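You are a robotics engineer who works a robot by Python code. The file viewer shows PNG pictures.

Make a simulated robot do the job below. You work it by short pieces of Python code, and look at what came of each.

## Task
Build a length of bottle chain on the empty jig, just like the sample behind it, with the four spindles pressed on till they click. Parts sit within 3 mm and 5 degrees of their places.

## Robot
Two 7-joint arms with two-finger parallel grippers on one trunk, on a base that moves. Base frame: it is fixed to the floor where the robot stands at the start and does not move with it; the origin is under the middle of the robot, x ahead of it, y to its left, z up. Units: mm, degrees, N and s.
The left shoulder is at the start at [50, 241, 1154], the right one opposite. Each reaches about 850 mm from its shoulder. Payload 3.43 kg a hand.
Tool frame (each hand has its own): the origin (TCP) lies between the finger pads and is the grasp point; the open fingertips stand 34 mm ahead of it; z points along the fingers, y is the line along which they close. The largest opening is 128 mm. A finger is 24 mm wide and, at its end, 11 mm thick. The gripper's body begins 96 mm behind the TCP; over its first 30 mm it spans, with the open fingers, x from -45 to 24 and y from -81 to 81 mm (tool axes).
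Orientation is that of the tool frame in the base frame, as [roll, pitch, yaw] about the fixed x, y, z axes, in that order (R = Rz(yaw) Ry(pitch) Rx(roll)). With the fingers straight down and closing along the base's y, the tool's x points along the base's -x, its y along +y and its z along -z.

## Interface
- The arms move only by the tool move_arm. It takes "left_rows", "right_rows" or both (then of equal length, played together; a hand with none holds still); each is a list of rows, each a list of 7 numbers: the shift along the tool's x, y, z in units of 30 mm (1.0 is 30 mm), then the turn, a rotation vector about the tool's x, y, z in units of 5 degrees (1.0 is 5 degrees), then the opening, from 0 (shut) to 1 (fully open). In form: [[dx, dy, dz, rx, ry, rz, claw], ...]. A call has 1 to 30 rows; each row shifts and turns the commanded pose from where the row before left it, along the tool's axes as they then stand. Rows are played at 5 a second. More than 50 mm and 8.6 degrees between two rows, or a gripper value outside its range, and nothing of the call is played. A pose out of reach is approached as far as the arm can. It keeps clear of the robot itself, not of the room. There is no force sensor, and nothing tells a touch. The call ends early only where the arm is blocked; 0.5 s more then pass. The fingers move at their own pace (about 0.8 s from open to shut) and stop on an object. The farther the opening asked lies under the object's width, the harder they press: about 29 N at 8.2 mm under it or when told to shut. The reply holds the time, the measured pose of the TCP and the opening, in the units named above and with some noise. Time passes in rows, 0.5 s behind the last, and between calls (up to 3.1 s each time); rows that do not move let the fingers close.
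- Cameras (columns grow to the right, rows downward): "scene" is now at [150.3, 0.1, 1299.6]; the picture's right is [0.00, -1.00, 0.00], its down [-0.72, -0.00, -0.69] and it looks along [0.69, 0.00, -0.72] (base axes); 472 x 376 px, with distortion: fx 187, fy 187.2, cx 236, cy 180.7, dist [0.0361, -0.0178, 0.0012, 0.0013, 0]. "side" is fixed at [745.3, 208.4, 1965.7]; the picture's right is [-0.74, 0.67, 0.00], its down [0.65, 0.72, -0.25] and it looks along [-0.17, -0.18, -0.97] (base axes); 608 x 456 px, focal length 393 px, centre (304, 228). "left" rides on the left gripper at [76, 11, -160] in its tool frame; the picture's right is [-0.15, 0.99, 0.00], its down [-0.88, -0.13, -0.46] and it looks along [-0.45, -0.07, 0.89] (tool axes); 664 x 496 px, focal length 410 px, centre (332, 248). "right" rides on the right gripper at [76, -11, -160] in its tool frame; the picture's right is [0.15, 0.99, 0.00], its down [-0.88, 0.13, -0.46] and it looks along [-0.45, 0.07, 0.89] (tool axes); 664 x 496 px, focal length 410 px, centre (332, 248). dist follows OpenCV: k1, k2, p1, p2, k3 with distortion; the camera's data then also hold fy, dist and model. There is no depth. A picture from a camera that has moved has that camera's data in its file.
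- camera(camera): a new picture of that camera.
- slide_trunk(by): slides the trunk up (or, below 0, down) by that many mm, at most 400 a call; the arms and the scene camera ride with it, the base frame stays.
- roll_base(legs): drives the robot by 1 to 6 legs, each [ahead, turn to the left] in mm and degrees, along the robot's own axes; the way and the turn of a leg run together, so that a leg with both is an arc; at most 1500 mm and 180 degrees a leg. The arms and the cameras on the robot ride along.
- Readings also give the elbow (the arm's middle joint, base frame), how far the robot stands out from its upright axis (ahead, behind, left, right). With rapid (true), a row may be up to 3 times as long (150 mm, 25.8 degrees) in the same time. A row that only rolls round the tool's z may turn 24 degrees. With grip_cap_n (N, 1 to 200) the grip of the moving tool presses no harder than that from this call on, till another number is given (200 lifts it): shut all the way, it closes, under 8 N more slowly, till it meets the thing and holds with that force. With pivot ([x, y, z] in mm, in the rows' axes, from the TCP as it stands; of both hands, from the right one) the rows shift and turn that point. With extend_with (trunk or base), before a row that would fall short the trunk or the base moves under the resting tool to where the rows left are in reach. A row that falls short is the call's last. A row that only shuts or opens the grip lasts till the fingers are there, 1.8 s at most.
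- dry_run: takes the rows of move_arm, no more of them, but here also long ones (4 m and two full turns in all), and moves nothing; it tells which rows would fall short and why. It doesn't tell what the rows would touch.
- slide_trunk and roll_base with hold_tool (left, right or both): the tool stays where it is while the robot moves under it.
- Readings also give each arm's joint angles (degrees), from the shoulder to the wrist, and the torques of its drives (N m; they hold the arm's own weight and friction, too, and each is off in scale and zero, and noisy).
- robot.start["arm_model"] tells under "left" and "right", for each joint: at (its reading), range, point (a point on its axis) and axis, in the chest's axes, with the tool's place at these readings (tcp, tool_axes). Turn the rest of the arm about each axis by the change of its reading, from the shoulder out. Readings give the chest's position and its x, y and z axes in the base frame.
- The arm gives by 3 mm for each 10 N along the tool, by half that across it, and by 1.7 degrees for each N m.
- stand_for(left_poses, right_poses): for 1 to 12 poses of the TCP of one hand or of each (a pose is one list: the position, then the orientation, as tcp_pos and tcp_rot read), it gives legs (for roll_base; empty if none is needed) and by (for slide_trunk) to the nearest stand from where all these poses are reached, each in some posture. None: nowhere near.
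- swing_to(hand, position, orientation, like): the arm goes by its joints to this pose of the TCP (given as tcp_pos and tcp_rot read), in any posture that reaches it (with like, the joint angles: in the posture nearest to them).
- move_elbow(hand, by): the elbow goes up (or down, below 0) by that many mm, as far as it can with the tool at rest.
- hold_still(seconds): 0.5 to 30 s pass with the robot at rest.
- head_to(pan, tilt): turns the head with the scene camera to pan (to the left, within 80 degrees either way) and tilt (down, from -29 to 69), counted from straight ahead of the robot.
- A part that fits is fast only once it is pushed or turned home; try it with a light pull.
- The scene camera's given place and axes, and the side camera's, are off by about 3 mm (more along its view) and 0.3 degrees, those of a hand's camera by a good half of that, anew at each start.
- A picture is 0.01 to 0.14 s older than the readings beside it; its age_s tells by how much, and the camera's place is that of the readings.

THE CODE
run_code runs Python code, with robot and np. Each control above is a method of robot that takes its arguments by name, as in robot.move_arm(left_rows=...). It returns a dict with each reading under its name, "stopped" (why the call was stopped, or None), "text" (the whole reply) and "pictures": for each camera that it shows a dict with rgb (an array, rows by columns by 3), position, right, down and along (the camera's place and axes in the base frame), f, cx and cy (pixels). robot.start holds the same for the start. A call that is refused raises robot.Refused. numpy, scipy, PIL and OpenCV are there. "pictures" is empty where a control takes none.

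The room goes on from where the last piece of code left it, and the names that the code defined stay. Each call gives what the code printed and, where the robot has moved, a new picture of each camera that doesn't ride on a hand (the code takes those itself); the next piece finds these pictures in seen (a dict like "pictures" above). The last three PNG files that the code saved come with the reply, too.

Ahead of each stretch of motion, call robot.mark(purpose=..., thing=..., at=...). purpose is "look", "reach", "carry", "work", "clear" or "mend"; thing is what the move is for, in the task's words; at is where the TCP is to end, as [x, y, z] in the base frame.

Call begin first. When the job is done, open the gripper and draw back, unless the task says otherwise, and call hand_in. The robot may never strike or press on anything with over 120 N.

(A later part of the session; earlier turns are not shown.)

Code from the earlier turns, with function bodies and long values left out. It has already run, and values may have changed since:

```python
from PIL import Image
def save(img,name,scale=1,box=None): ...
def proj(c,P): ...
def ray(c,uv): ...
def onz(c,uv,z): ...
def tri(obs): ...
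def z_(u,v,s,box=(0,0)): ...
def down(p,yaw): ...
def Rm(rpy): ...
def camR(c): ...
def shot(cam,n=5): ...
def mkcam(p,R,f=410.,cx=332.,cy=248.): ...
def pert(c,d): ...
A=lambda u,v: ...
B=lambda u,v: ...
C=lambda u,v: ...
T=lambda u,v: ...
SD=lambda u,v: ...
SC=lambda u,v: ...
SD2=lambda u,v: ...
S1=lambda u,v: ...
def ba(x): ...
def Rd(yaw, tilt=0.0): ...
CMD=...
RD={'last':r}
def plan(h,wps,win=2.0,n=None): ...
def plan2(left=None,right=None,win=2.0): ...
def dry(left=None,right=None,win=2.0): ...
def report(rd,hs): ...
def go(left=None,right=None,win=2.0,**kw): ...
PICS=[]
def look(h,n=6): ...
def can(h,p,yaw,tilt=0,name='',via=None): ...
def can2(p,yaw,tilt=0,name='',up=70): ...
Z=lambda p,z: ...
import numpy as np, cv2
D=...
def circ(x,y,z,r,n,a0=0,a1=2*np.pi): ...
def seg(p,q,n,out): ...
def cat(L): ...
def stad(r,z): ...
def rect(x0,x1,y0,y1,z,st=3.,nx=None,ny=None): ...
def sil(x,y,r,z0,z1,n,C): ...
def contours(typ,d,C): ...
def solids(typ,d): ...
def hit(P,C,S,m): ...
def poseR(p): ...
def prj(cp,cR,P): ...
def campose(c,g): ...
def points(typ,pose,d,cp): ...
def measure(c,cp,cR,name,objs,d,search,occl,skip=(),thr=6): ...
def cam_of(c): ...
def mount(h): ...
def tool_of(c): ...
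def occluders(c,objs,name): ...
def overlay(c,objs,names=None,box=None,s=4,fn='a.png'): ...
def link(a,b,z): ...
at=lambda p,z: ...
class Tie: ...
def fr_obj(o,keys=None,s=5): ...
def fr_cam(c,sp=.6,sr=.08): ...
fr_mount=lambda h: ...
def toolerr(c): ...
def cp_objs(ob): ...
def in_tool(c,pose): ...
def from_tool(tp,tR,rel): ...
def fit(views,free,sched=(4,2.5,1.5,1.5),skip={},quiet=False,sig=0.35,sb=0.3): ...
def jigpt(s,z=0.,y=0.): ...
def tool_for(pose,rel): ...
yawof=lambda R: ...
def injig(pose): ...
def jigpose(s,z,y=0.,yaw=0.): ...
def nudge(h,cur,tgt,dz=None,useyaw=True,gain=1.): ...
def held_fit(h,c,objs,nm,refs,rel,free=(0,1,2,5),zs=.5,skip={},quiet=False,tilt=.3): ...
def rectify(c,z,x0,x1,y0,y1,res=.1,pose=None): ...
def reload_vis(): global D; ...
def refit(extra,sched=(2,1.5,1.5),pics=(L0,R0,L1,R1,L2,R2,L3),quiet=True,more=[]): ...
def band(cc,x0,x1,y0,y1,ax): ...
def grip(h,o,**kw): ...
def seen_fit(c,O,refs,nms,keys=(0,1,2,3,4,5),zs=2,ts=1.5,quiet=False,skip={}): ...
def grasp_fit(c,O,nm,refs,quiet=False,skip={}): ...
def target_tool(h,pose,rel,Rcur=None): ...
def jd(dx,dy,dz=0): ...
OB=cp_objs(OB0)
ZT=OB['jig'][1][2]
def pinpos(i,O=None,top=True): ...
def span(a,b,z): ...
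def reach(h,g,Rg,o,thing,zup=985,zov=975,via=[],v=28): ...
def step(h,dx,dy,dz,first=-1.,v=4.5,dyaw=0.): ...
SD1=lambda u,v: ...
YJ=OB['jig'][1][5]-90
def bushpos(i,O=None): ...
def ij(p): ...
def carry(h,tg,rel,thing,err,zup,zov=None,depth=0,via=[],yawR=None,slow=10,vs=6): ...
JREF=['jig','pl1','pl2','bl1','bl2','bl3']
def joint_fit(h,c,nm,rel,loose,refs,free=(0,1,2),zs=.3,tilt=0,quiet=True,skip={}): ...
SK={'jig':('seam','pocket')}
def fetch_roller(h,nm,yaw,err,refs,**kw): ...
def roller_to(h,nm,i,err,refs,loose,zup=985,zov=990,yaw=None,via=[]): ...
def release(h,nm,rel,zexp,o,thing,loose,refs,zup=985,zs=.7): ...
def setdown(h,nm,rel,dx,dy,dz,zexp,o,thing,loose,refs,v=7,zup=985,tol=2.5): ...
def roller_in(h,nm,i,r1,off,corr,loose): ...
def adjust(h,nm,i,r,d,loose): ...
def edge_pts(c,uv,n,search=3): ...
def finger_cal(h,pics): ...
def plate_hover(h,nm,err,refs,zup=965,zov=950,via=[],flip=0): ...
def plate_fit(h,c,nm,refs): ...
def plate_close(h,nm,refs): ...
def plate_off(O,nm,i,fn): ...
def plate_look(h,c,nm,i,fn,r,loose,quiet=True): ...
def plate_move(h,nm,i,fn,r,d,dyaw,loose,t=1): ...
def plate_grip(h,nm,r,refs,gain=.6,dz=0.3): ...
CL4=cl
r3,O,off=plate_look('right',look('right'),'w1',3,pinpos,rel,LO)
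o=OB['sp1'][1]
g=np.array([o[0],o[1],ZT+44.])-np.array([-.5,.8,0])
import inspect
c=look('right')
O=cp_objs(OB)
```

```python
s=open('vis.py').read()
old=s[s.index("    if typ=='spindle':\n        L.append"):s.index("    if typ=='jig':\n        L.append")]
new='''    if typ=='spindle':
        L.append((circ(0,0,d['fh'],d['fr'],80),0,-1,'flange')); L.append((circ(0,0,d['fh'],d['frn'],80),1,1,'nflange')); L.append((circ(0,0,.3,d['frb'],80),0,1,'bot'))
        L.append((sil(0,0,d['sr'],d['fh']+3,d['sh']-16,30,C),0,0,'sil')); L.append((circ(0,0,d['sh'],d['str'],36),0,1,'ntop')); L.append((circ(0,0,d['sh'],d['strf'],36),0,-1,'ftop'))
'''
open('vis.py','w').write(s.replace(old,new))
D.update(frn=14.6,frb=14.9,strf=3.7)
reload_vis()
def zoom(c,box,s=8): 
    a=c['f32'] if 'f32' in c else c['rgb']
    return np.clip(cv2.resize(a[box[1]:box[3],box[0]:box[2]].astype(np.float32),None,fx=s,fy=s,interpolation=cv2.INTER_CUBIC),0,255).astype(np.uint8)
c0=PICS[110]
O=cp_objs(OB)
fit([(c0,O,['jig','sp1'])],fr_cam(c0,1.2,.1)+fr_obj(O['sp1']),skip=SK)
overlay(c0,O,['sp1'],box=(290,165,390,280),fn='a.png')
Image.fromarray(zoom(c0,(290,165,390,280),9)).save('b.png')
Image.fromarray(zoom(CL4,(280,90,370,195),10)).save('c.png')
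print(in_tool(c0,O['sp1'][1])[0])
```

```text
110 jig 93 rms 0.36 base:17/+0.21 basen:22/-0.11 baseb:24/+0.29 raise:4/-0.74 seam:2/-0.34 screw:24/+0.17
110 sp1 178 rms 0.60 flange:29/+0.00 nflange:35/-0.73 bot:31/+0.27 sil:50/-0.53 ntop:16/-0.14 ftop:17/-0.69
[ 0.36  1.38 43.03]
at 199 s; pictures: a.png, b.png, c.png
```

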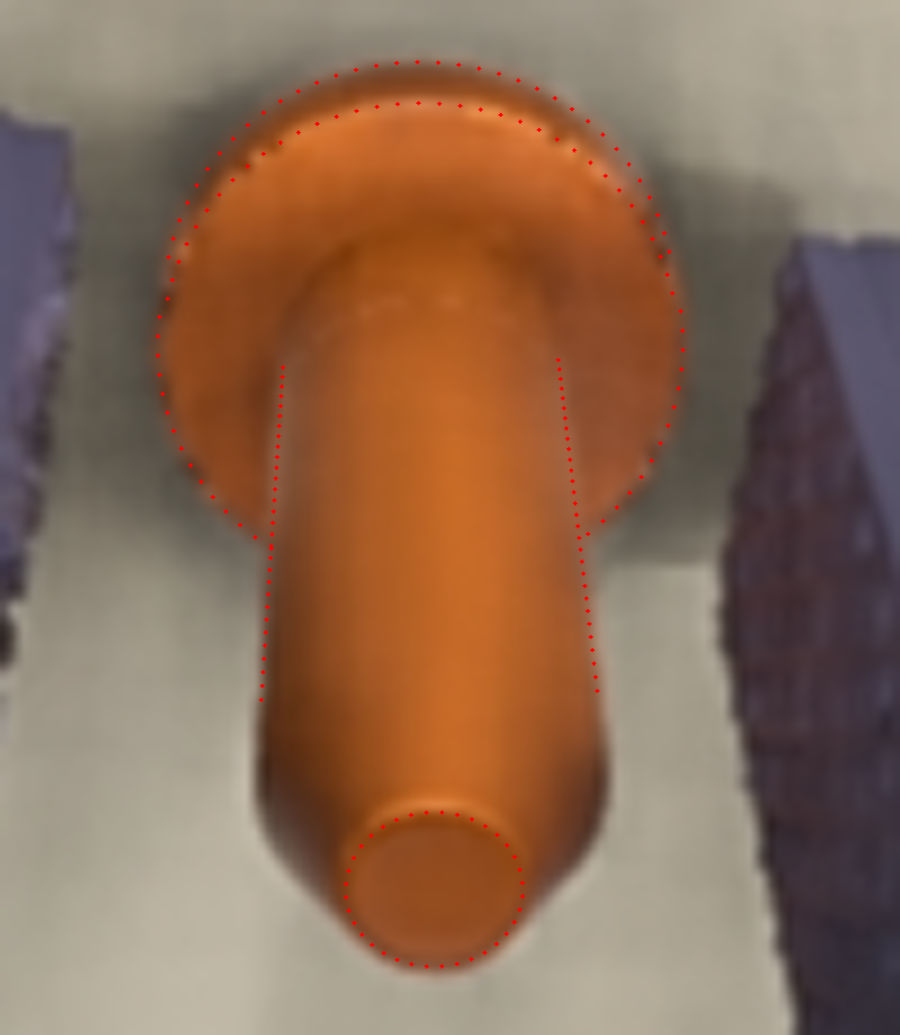

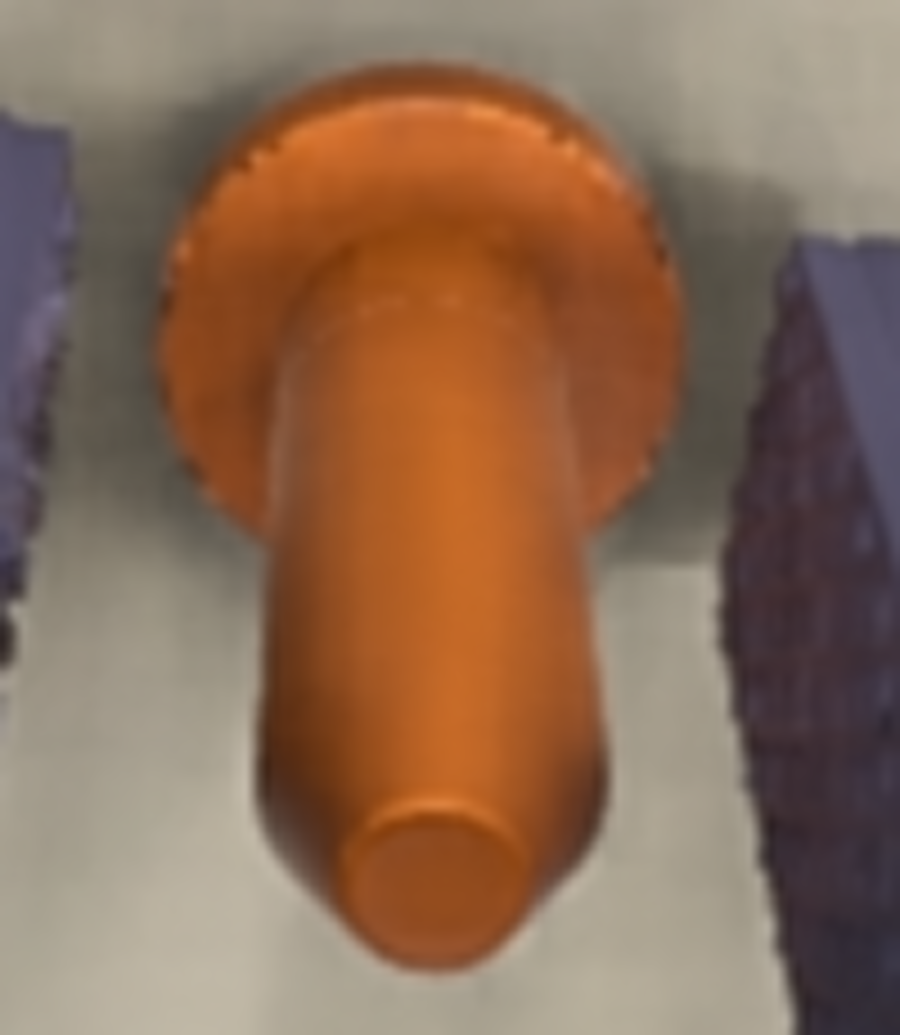

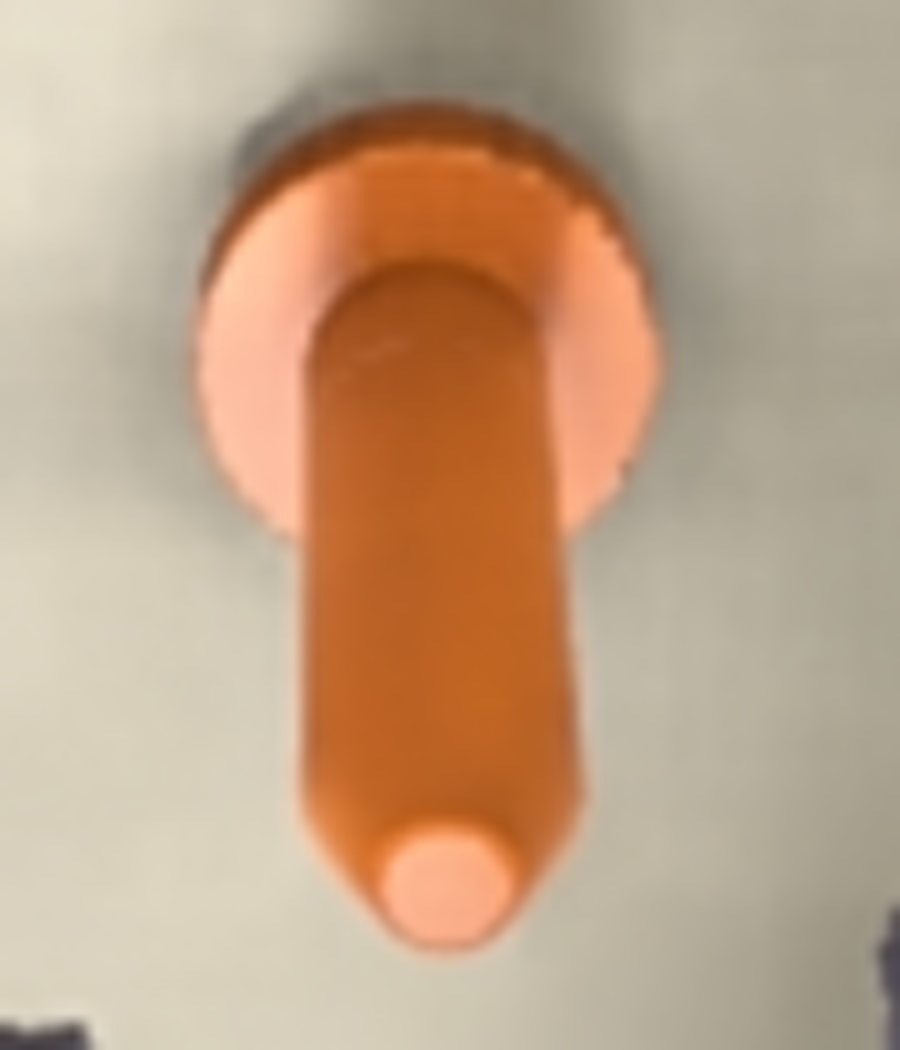

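```python
for c in PICS:
    try:
        cp,cR=cam_of(c)
    except Exception as e: continue
    out=[]
    for nm in ['sp1','sp2','sp3','sp4']:
        P=OB[nm][1][:3]+np.array([[0,0,0],[0,0,69]]); u=prj(cp,cR,P); dz=((P-cp)@cR)[:,2]
        if (dz>50).all() and (u[:,0]>20).all() and (u[:,0]<644).all() and (u[:,1]>15).all() and (u[:,1]<320).all() and dz[0]<420: out.append((nm,u[0].round(),dz[0].round()))
    if out: print(c.get('id'),c['name'],'d' in c,out)
```

```text
9 left True [('sp1', array([150., 217.]), np.float64(229.0))]
10 left True [('sp1', array([151., 218.]), np.float64(229.0))]
42 left True [('sp3', array([470.,  59.]), np.float64(180.0))]
43 left True [('sp3', array([470.,  60.]), np.float64(179.0))]
71 left True [('sp1', array([144.,  41.]), np.float64(219.0))]
72 left True [('sp1', array([141.,  42.]), np.float64(218.0))]
73 left True [('sp1', array([132.,  43.]), np.float64(212.0))]
74 left True [('sp1', array([132.,  43.]), np.float64(212.0))]
75 left True [('sp1', array([131.,  43.]), np.float64(211.0))]
90 left True [('sp4', array([322., 121.]), np.float64(270.0))]
110 right True [('sp1', array([335., 199.]), np.float64(215.0))]
111 right True [('sp1', array([337., 200.]), np.float64(217.0))]
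at 199 s; pictures: none, as the robot has not moved
```

```python
views=[];fr=[]
Os={}
for i,nm,refs in [(9,'sp1',[]),(71,'sp1',['jig']),(73,'sp1',['jig']),(110,'sp1',['jig']),(42,'sp3',[]),(90,'sp4',[])]:
    c=PICS[i]; O={k:v for k,v in cp_objs(OB).items() if k in('jig',nm)}
    if i in(71,73): O=cp_objs(OB)
    Os[i]=O
    fit([(c,O,[nm])],fr_obj(O[nm],s=8),quiet=True,sched=(10,7,4,2.5))
    print(i,O[nm][1],c['d'])
    views.append((c,O,[nm])); fr+=fr_obj(O[nm],s=3)+[(O[nm][1],2,.6 if i in(71,73) else 1.0,850.6)]
D.update(sr=8.,str=3.8,strf=4.)
fr+=[(D,k,1.) for k in ['fr','frn','frb','fh','sr','sh','str','strf']]
sg=fit(views,fr,sched=(2.5,1.5,1.5,1.5))
print({k:round(D[k],2) for k in ['fr','frn','frb','fh','sr','sh','str','strf']},sg[-8:])
for i,O in Os.items(): print(i,[ (k,O[k][1][:3]) for k in O if k.startswith('sp') and (len(O)<3 or k=='sp1')])
overlay(PICS[73],Os[73],['sp1'],fn='a.png');overlay(PICS[42],Os[42],['sp3'],fn='b.png');overlay(PICS[110],Os[110],['sp1'],fn='c.png')
```

```text
9 [ 460.64 -103.82  850.55    0.      0.      0.  ] [-0.67  0.18  0.57  0.05 -0.02  0.03]
71 [ 461.02 -103.81  850.55    0.      0.      0.  ] [-1.31 -0.87 -0.11  0.03 -0.02 -0.01]
73 [ 460.74 -103.84  850.55    0.      0.      0.  ] [-0.72  0.09  0.58  0.01 -0.    0.02]
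110 [ 461.34 -103.62  850.55    0.      0.      0.  ] [ 1.05 -1.05  1.49 -0.05  0.07  0.  ]
42 [631.41 275.48 850.55   0.     0.     0.  ] [ 1.19 -0.53 -0.67 -0.   -0.01  0.03]
90 [843.97 349.7  850.55   0.     0.     0.  ] [0. 0. 0. 0. 0. 0.]
9 sp1 174 rms 0.28 flange:25/-0.02 nflange:27/+0.04 bot:26/-0.07 sil:60/+0.10 ntop:18/-0.40 ftop:18/-0.44
71 sp1 192 rms 0.42 flange:28/+0.04 nflange:35/-0.03 bot:36/+0.05 sil:60/-0.31 ntop:14/-1.73 ftop:19/+0.04
73 sp1 182 rms 0.41 flange:28/-0.03 nflange:36/-0.01 bot:36/-0.01 sil:55/-0.21 ntop:9/-1.61 ftop:18/+0.05
110 sp1 179 rms 0.41 flange:29/-0.01 nflange:35/-0.13 bot:31/+0.25 sil:51/-0.26 ntop:16/-0.04 ftop:17/+0.09
42 sp3 182 rms 0.37 flange:30/-0.18 nflange:34/-0.01 bot:34/-0.11 sil:50/+0.04 ntop:17/+0.91 ftop:17/+0.05
90 sp4 196 rms 0.27 flange:28/+0.21 nflange:36/+0.08 bot:36/-0.04 sil:60/+0.07 ntop:18/+0.20 ftop:18/-0.17
{'fr': np.float64(14.86), 'frn': np.float64(14.92), 'frb': np.float64(14.8), 'fh': np.float64(7.38), 'sr': np.float64(7.85), 'sh': np.float64(68.93), 'str': np.float64(3.52), 'strf': np.float64(4.27)} [0.09 0.09 0.12 0.35 0.06 0.28 0.1  0.09]
9 [('sp1', array([ 460.61, -103.46,  851.14]))]
71 [('sp1', array([ 461.08, -103.79,  850.53]))]
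73 [('sp1', array([ 460.86, -103.83,  850.41]))]
110 [('sp1', array([ 461.34, -103.6 ,  850.27]))]
42 [('sp3', array([631.43, 275.44, 850.99]))]
90 [('sp4', array([843.85, 349.67, 850.71]))]
at 199 s; pictures: a.png, b.png, c.png
```

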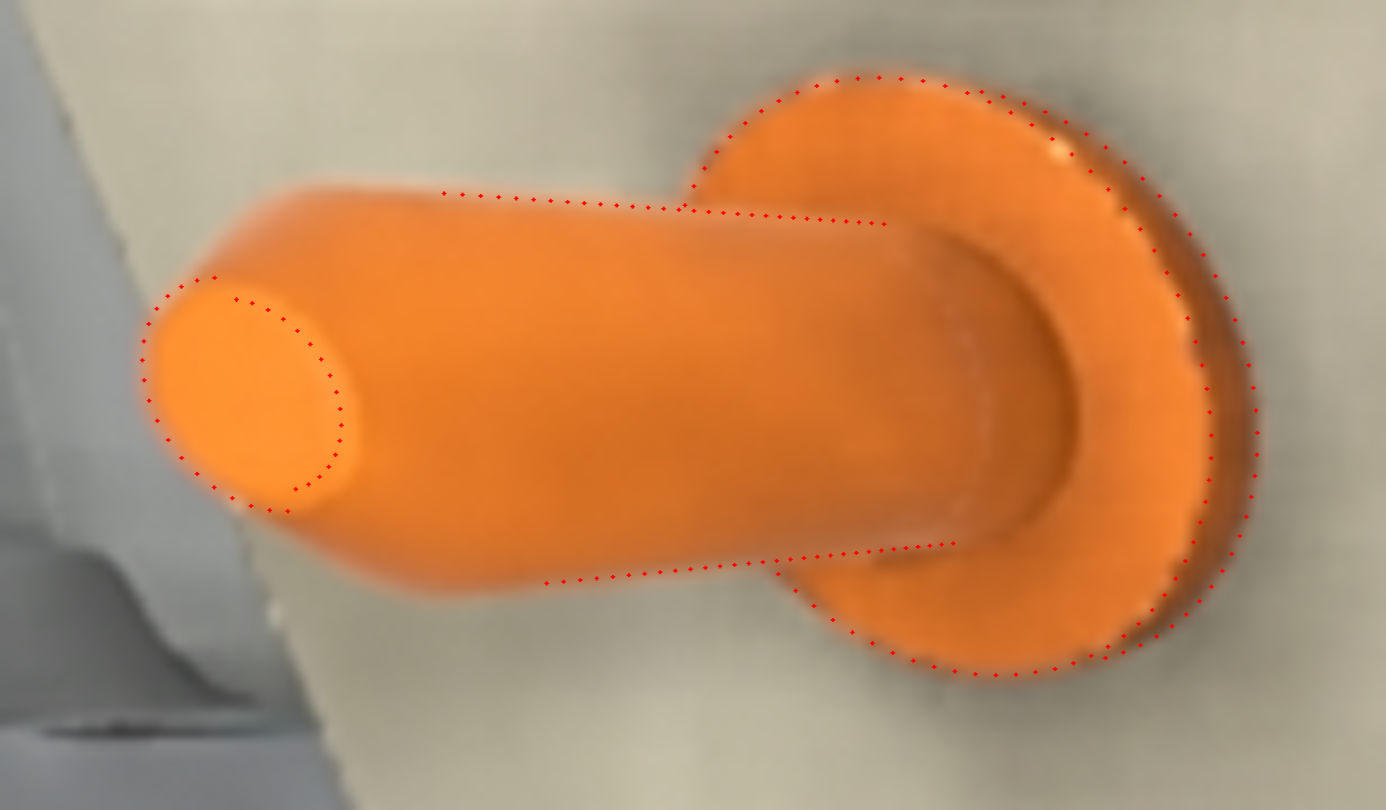

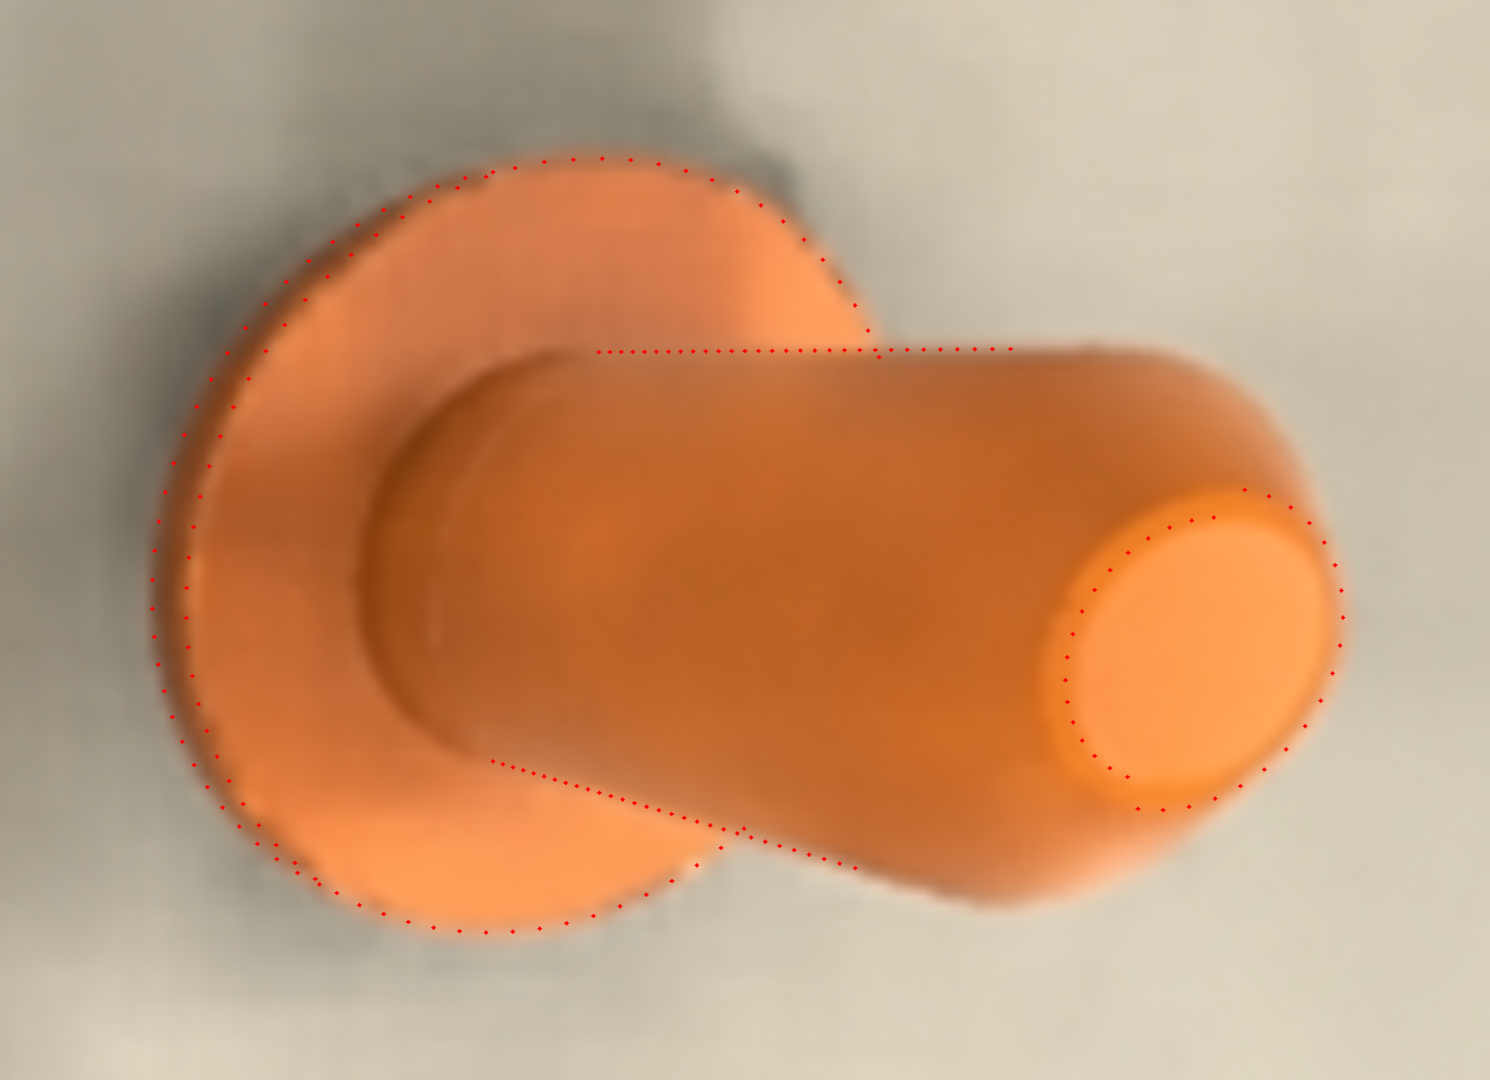

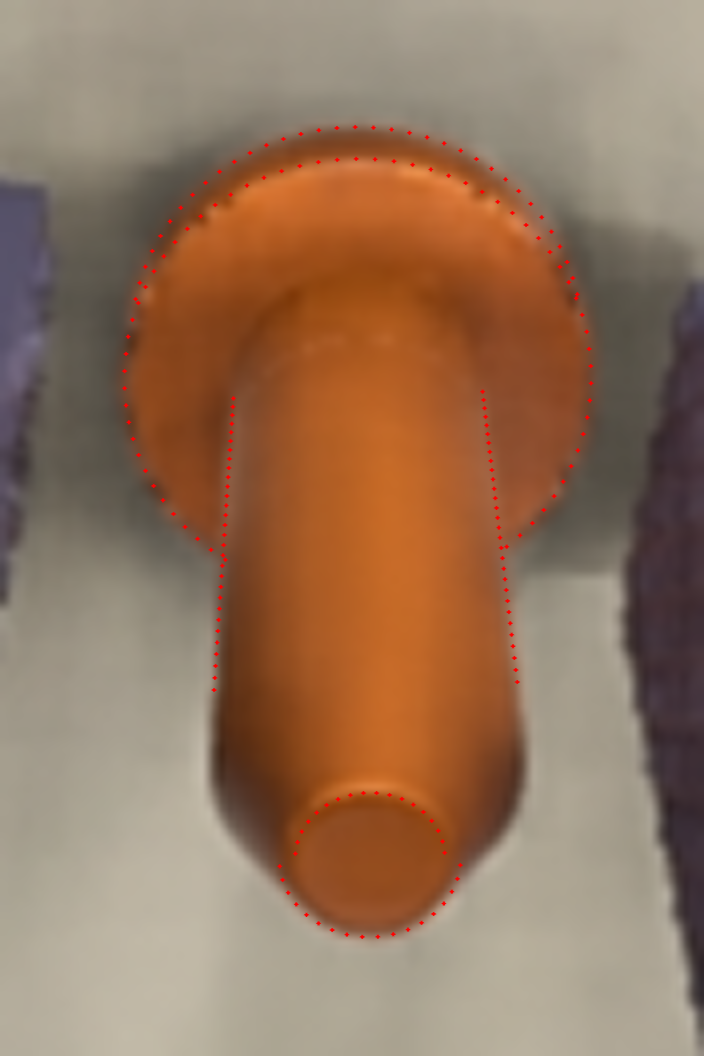

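```python
for k in ['sp1','sp2','sp3','sp4']: SK[k]=('ntop',)
OB['sp3'][1][:2]=[631.4,275.5]; OB['sp4'][1][:2]=[843.9,349.7]
for i in (110,111):
    c=PICS[i]; O=cp_objs(OB); O['sp1'][1][:2]=[460.9,-103.8] if i==110 else [459.8,-103.7]
    fit([(c,O,['jig','sp1'])],fr_cam(c,1.2,.1)+fr_obj(O['sp1'],s=.3 if i==110 else 2),skip=SK)
    r=in_tool(c,O['sp1'][1]); print(r[0],O['sp1'][1],toolerr(c))
rel=r
overlay(c,O,['sp1'],box=(230,140,450,300),fn='a.png')
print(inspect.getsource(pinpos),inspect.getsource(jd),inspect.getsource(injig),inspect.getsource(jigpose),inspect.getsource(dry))
for i in range(1,5): print(i,pinpos(i,OB),ij(pinpos(i,OB)))
```

```text
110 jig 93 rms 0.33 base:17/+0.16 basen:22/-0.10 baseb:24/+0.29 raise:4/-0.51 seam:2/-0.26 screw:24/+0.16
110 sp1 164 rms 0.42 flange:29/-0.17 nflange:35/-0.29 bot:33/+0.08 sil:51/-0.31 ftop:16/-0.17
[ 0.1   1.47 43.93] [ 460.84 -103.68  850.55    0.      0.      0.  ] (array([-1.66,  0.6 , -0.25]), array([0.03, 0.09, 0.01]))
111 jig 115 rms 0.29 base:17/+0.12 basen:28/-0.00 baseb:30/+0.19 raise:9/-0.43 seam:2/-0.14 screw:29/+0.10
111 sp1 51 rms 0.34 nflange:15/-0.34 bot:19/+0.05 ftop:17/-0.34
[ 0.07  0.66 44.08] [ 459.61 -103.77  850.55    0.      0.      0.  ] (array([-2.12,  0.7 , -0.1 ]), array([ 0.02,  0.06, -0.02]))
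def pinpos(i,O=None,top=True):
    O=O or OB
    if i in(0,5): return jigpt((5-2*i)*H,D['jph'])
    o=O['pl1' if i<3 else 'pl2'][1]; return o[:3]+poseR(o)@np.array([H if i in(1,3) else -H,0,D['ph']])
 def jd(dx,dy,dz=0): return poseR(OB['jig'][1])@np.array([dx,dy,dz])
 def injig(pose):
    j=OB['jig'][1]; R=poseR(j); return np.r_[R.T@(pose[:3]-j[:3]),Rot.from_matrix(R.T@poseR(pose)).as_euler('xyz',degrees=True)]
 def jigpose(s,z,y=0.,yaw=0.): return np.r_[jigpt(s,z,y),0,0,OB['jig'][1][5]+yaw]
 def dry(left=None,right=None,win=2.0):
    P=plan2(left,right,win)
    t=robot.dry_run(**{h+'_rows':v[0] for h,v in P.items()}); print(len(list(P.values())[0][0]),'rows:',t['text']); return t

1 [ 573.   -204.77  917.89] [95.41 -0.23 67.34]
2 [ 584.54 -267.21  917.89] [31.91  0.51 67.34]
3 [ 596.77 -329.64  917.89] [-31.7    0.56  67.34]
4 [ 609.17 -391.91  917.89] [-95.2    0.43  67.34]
at 199 s; pictures: a.png
```

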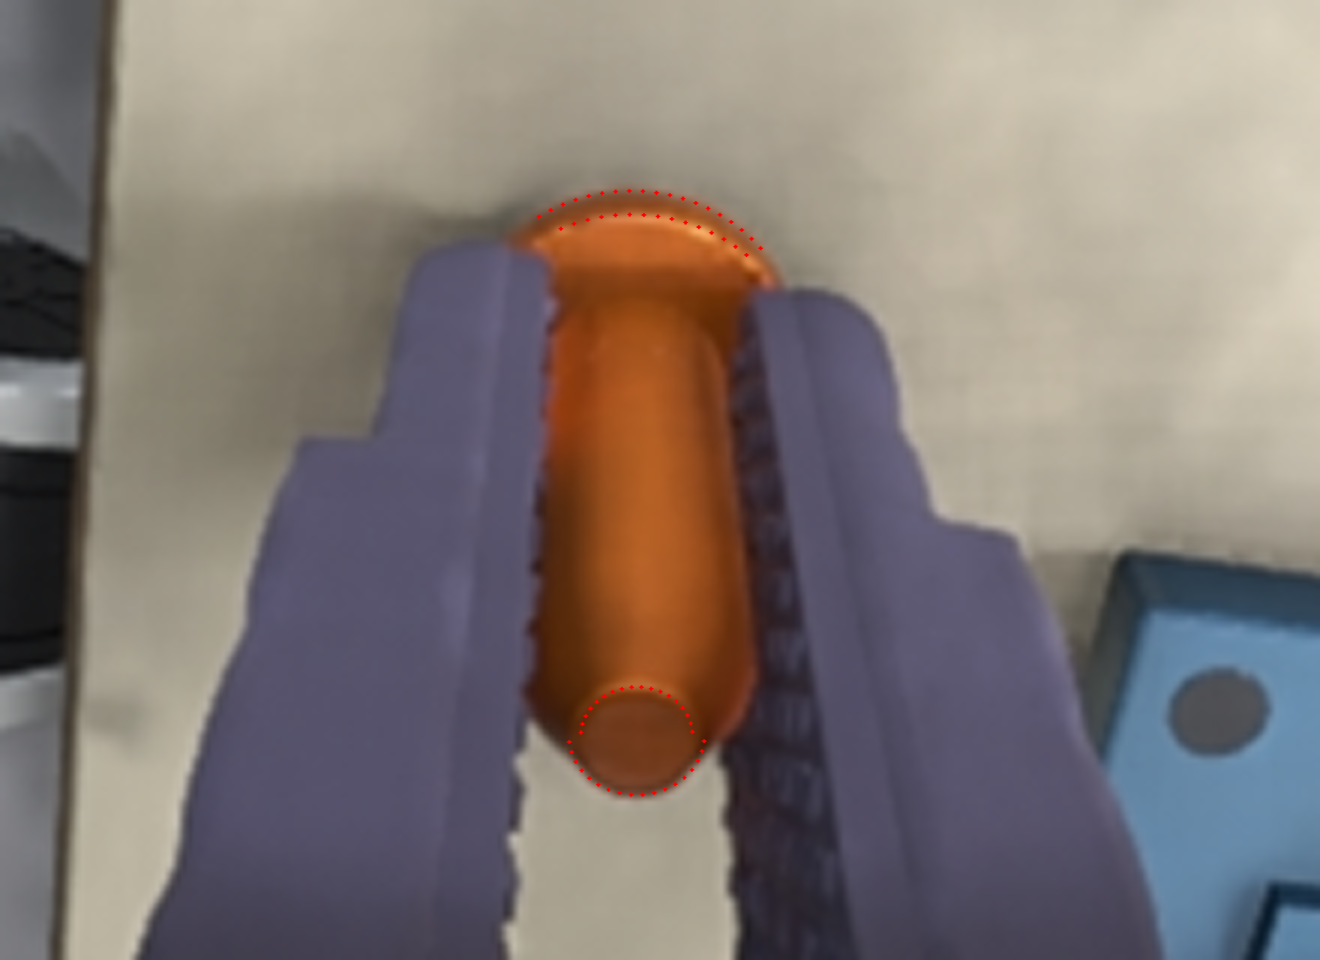

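```python
RELS={'sp1':rel}
tg=np.r_[pinpos(4)+[0,0,4.],0,0,0]
c=carry('right',tg,rel,'spindle',(-0.6,0.7,0),zup=995,zov=995,depth=20.5,yawR=Rd(YJ-90))
if c is not None:
    r,O=joint_fit('right',c,'sp1',rel,['pl2','w1'],JREF,free=(0,1),quiet=False,skip=SK)
    for k in ['pl2','w1']: print(k,injig(O[k][1]))
    print('P4',ij(pinpos(4,O)),'P3',ij(pinpos(3,O)))
    overlay(c,O,JREF+['sp1'],box=(190,20,480,300),fn='a.png')
    Image.fromarray(zoom(c,(0,0,664,400),2)).save('b.png')
```

```text
to [ 609.13 -392.81  965.97] -78.86127956049451
right cmd [ 609.13 -392.81  965.97] read-cmd [-0.73  0.31  0.53] rot [0.08 0.12 0.06] open 15.2 
   q [98.0, 46.2, -89.6, 119.4, -82.1, 92.6, -28.5] tau [11.37, -0.21, 6.4, -1.1, 0.1, -0.12, -0.05] elbow [502.7, -671.7, 1188.7]
t 201.8 stopped None chest [229.8, -218.6, 1154.8]
112 jig 48 rms 0.18 base:44/+0.07 jtop-1:4/-0.32
112 pl2 44 rms 0.65 topb:28/+0.19 silb:16/-1.16
112 bl2 12 rms 0.20 topb:12/+0.21
112 rE 13 rms 0.89 topf:13/-1.11
112 k2 28 rms 0.23 plate:28/-0.15
112 rC 16 rms 0.18 topf:16/-0.17
112 k1 27 rms 0.43 plate:16/+0.46 holeb:11/-0.23
112 w1 94 rms 0.27 plate:90/-0.11 holea:4/-0.01
112 sp1 51 rms 0.41 nflange:14/-0.34 bot:19/+0.19 ftop:18/-0.24
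sp1 in jig [ -95.14    1.64   71.02   -0.01   -0.02 -101.04] in tool [ 0.18  0.67 43.88] tool err [-1.77  0.41 -0.53] [0.01 0.02 0.07]
pl2 [-63.6    0.55  14.53   0.     0.     0.14]
w1 [ -63.54    0.81   46.94    0.      0.   -179.84]
P4 [-95.35   0.47  67.34] P3 [-31.85   0.63  67.34]
at 202 s; pictures: scene, side, a.png, b.png
```

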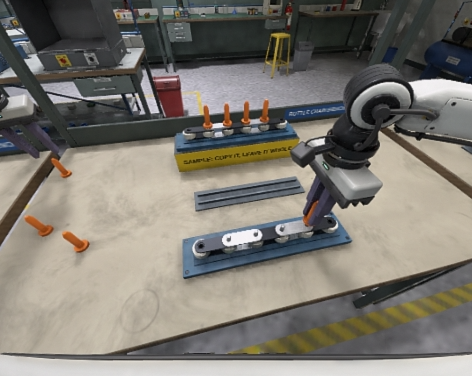

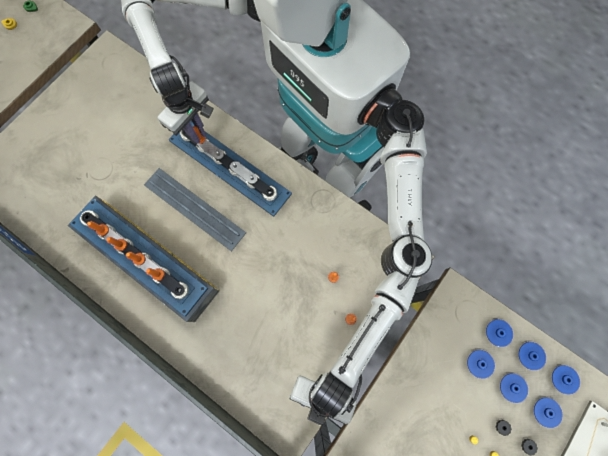

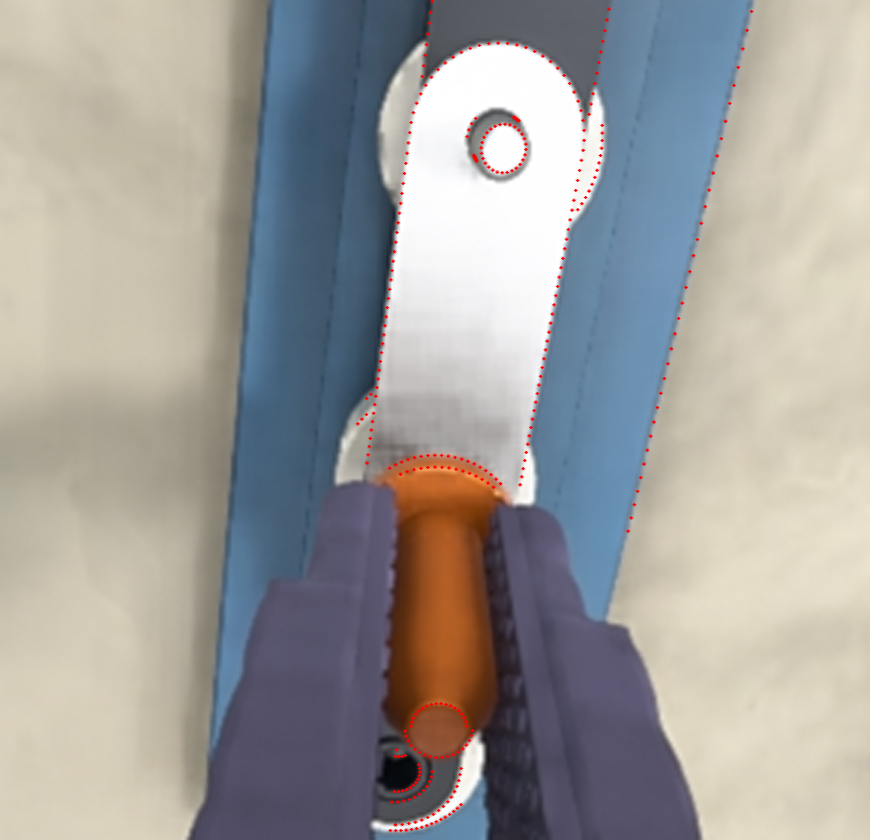

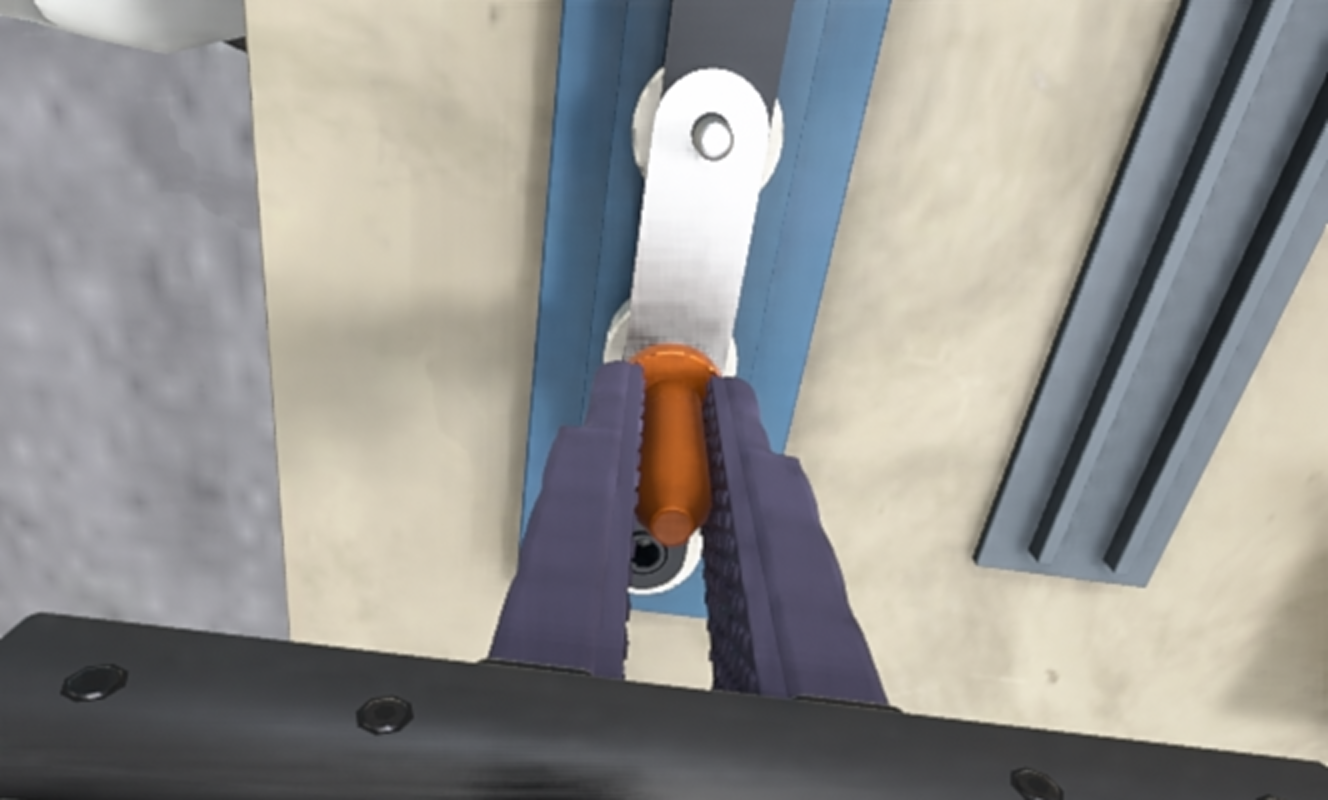

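```python
p=CMD['right']['p']; robot.mark(purpose='carry',thing='spindle',at=[float(x) for x in p+jd(-.1,-.85,-20.5)])
c=step('right',-.1,-.85,-9)
r,O=joint_fit('right',c,'sp1',rel,['pl2','w1'],JREF,free=(0,1,2),zs=.5,quiet=True,skip=SK)
for k in ['pl2','w1']: print(k,injig(O[k][1]))
print('P4',ij(pinpos(4,O)),'P3',ij(pinpos(3,O)))
overlay(c,O,JREF+['sp1'],box=(190,20,480,300),fn='a.png')
```

```text
right cmd [ 609.99 -392.74  956.97] read-cmd [ 0.21  0.44 -1.17] rot [-0.12  0.08  0.06] open 15.2 
   q [97.6, 45.8, -91.6, 119.3, -83.4, 91.0, -28.4] tau [12.3, -0.94, 6.89, -0.36, 0.22, -0.72, -0.01] elbow [501.6, -672.5, 1186.5]
t 202.8 stopped None chest [229.3, -218.5, 1155.8]
sp1 in jig [ -94.83    0.05   61.04   -0.18    0.03 -101.05] in tool [ 0.18  0.56 44.02] tool err [-0.96  1.11 -1.36] [-0.17  0.09  0.06]
pl2 [-63.25   0.45  14.53   0.     0.     0.09]
w1 [ -63.48    0.72   46.94    0.      0.   -179.84]
P4 [-95.     0.4   67.34] P3 [-31.5    0.5   67.34]
at 203 s; pictures: scene, side, a.png
```

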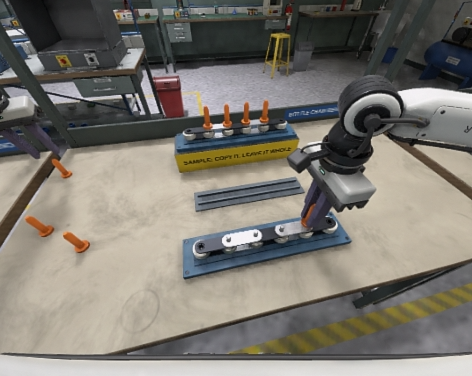

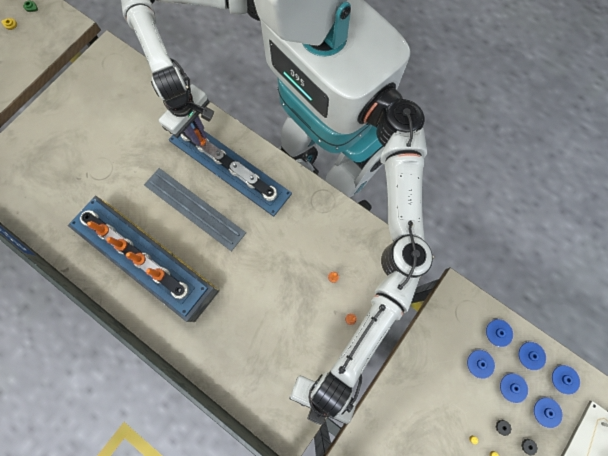

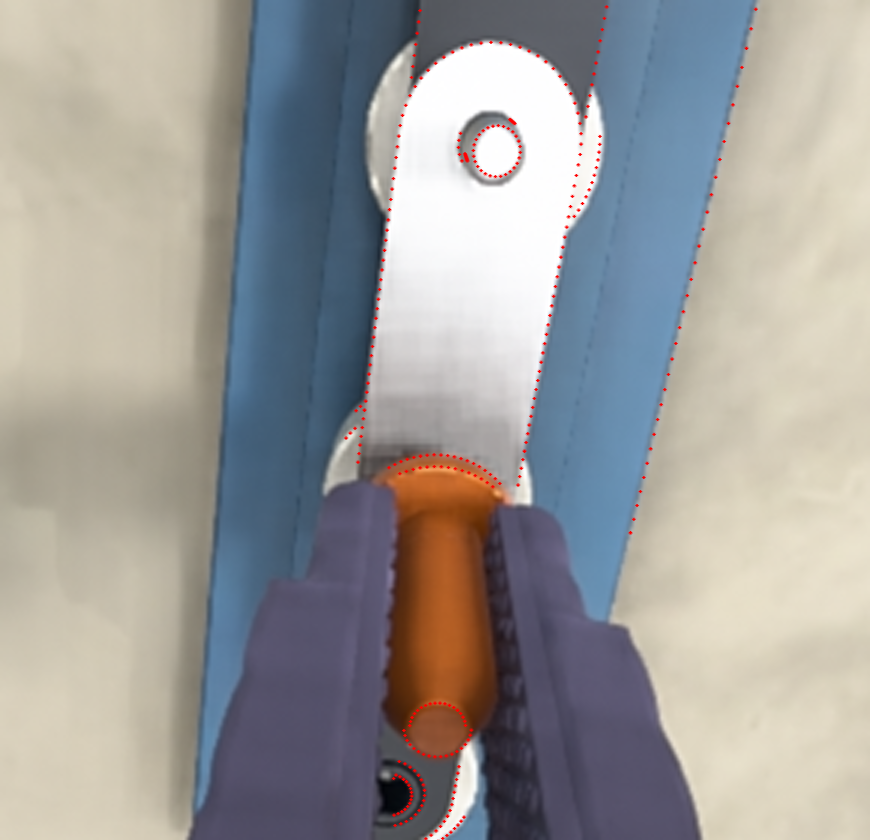

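```python
p=CMD['right']['p']; robot.mark(purpose='work',thing='spindle',at=[float(x) for x in p+jd(0,.2,-10.3)])
go(right=[dict(p=p+jd(-.1,.2,-7),v=5),dict(p=p+jd(-.1,.2,-16.3),v=3)],win=0); c=look('right')
r,O=joint_fit('right',c,'sp1',rel,['pl2','w1'],JREF,free=(0,1,2),zs=2,quiet=False,skip=SK)
for k in ['pl2','w1']: print(k,injig(O[k][1]))
print('P4',ij(pinpos(4,O)),'P3',ij(pinpos(3,O)))
overlay(c,O,JREF+['sp1'],box=(190,20,480,300),fn='a.png')
Image.fromarray(np.hstack([zoom(PICS[-2],(280,150,400,290),6),zoom(c,(280,150,400,290),6)])).save('b.png')
```

```text
right cmd [ 609.81 -392.88  940.67] read-cmd [-0.61  0.48  7.83] rot [ 0.14 -0.18  0.06] open 15.2 
   q [96.3, 46.2, -92.1, 119.6, -85.0, 89.9, -28.5] tau [5.79, -1.07, 2.04, -0.3, -0.32, -1.13, -0.07] elbow [501.2, -672.1, 1180.1]
t 204.0 stopped None chest [228.5, -219.6, 1156.3]
114 jig 35 rms 0.27 base:34/+0.20 jtop-1:1/-1.07
114 pl2 39 rms 0.56 topb:28/+0.29 silb:11/-0.31
114 bl2 15 rms 0.15 topb:15/+0.01
114 rE 14 rms 0.96 topf:14/-1.11
114 k2 26 rms 0.24 plate:26/-0.19
114 rC 17 rms 0.30 topf:17/-0.24
114 k1 38 rms 0.29 plate:20/+0.28 holeb:18/-0.14
114 w1 93 rms 0.24 plate:91/-0.10 holea:2/-0.21
114 sp1 51 rms 0.41 nflange:14/-0.19 bot:19/+0.23 ftop:18/-0.07
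sp1 in jig [ -95.35    0.01   51.44    0.08   -0.12 -101.01] in tool [ 0.13  0.77 44.14] tool err [-1.    0.56  5.46] [ 0.09 -0.09  0.09]
pl2 [-63.26   0.51  14.53   0.     0.     0.12]
w1 [ -63.5     0.75   46.94    0.      0.   -179.85]
P4 [-95.01   0.44  67.34] P3 [-31.51   0.58  67.34]
at 204 s; pictures: scene, side, a.png, b.png
```

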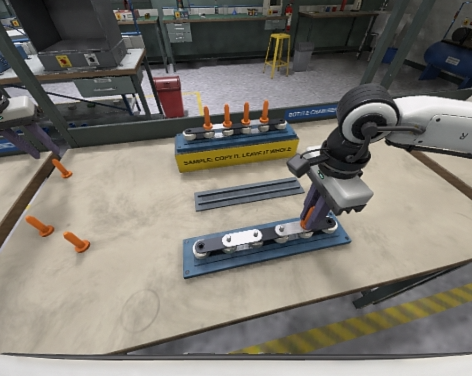

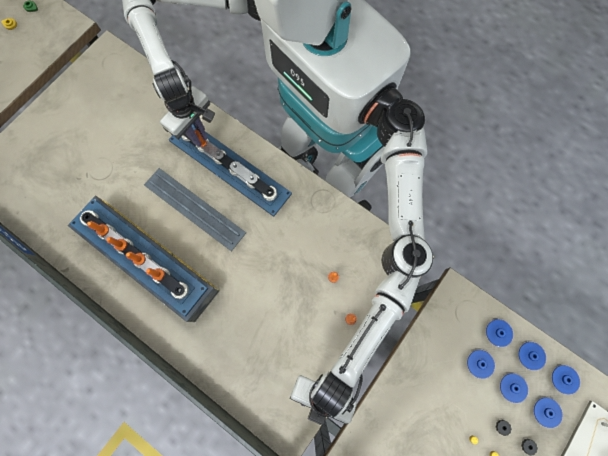

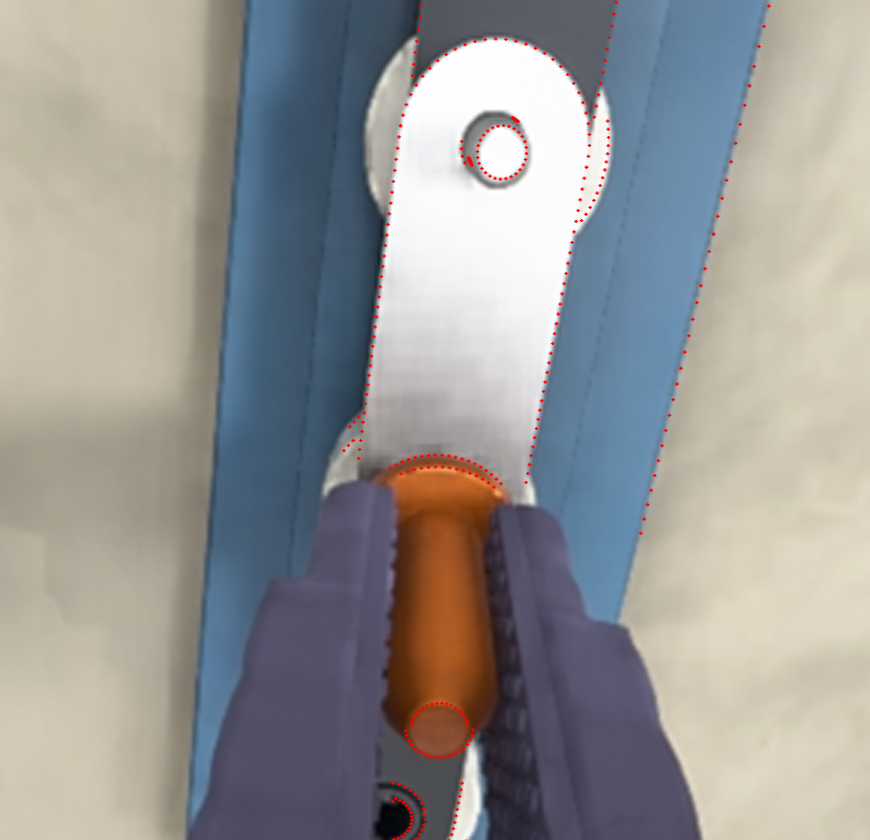

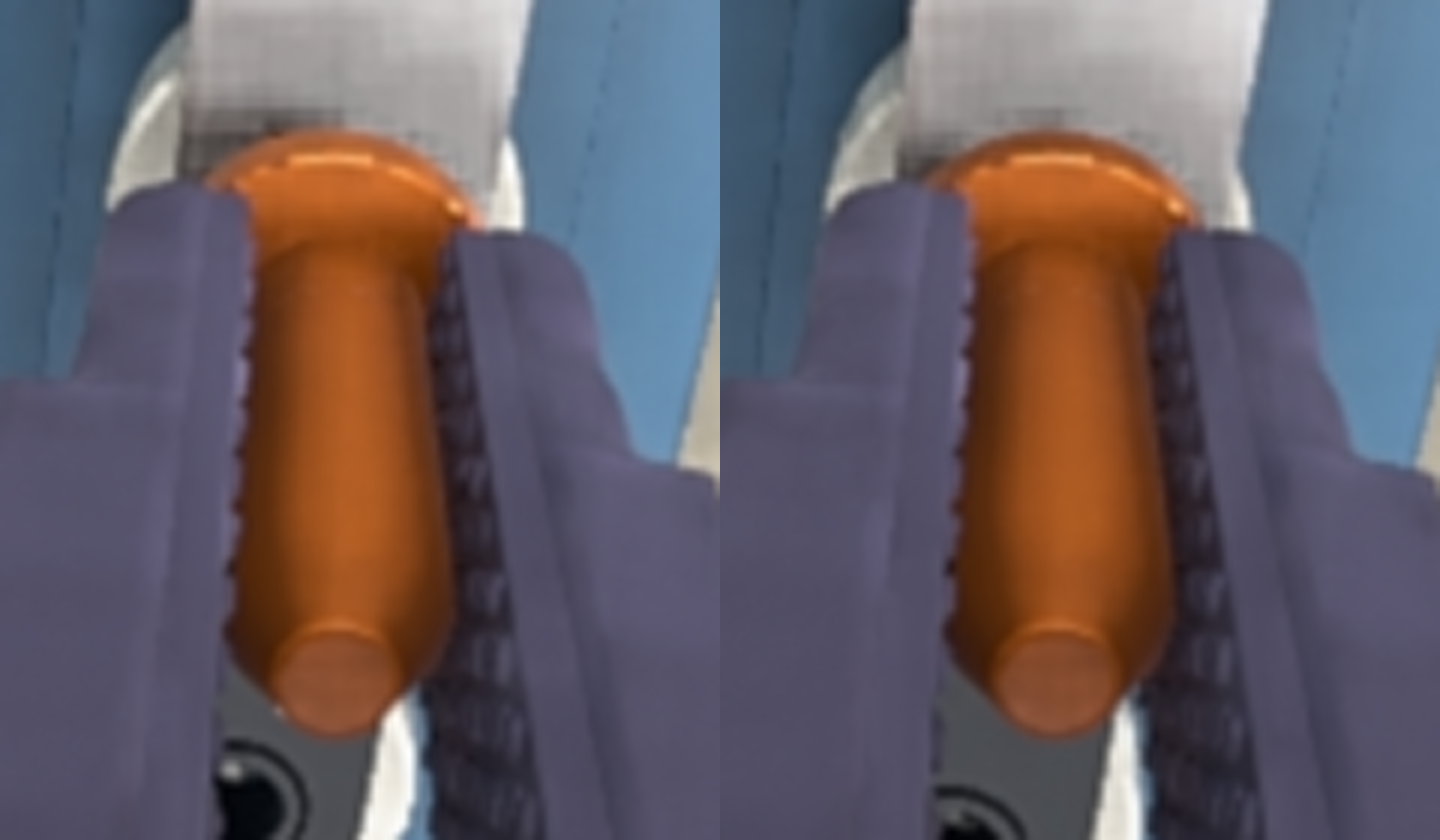

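```python
cP=c
p=CMD['right']['p']; robot.mark(purpose='work',thing='spindle',at=[float(p[0]),float(p[1]),950.])
go(right=[dict(p=Z(p,950.),v=3.2)],win=0); c=look('right')
def pull_fit(c,nm,rel,pl,w,refs):
    O=cp_objs(OB); O[nm][1][:]=from_tool(*tool_of(c),rel)
    fit([(c,O,refs)],fr_cam(c,1.5,.1),quiet=True,skip=SK); O[nm][1][:]=from_tool(*tool_of(c),rel)
    return O
Image.fromarray(np.hstack([zoom(cP,(270,20,430,320),4),zoom(c,(270,20,430,320),4)])).save('b.png')
a=cP['f32'].mean(-1); b=c['f32'].mean(-1)
Image.fromarray(cv2.resize(np.clip(np.stack([a,b,b],-1),0,255).astype(np.uint8)[:330,200:620],None,fx=3,fy=3,interpolation=cv2.INTER_CUBIC)).save('a.png')
```

```text
right cmd [ 609.81 -392.88  950.  ] read-cmd [-0.91  0.48 -1.4 ] rot [ 0.12 -0.08 -0.14] open 15.2 
   q [96.5, 46.3, -91.9, 119.9, -84.8, 90.1, -28.2] tau [13.29, 0.16, 7.82, 0.23, 0.64, 0.17, -0.05] elbow [501.2, -672.1, 1180.1]
t 204.8 stopped None chest [228.7, -218.4, 1156.6]
at 205 s; pictures: scene, side, b.png, a.png
```

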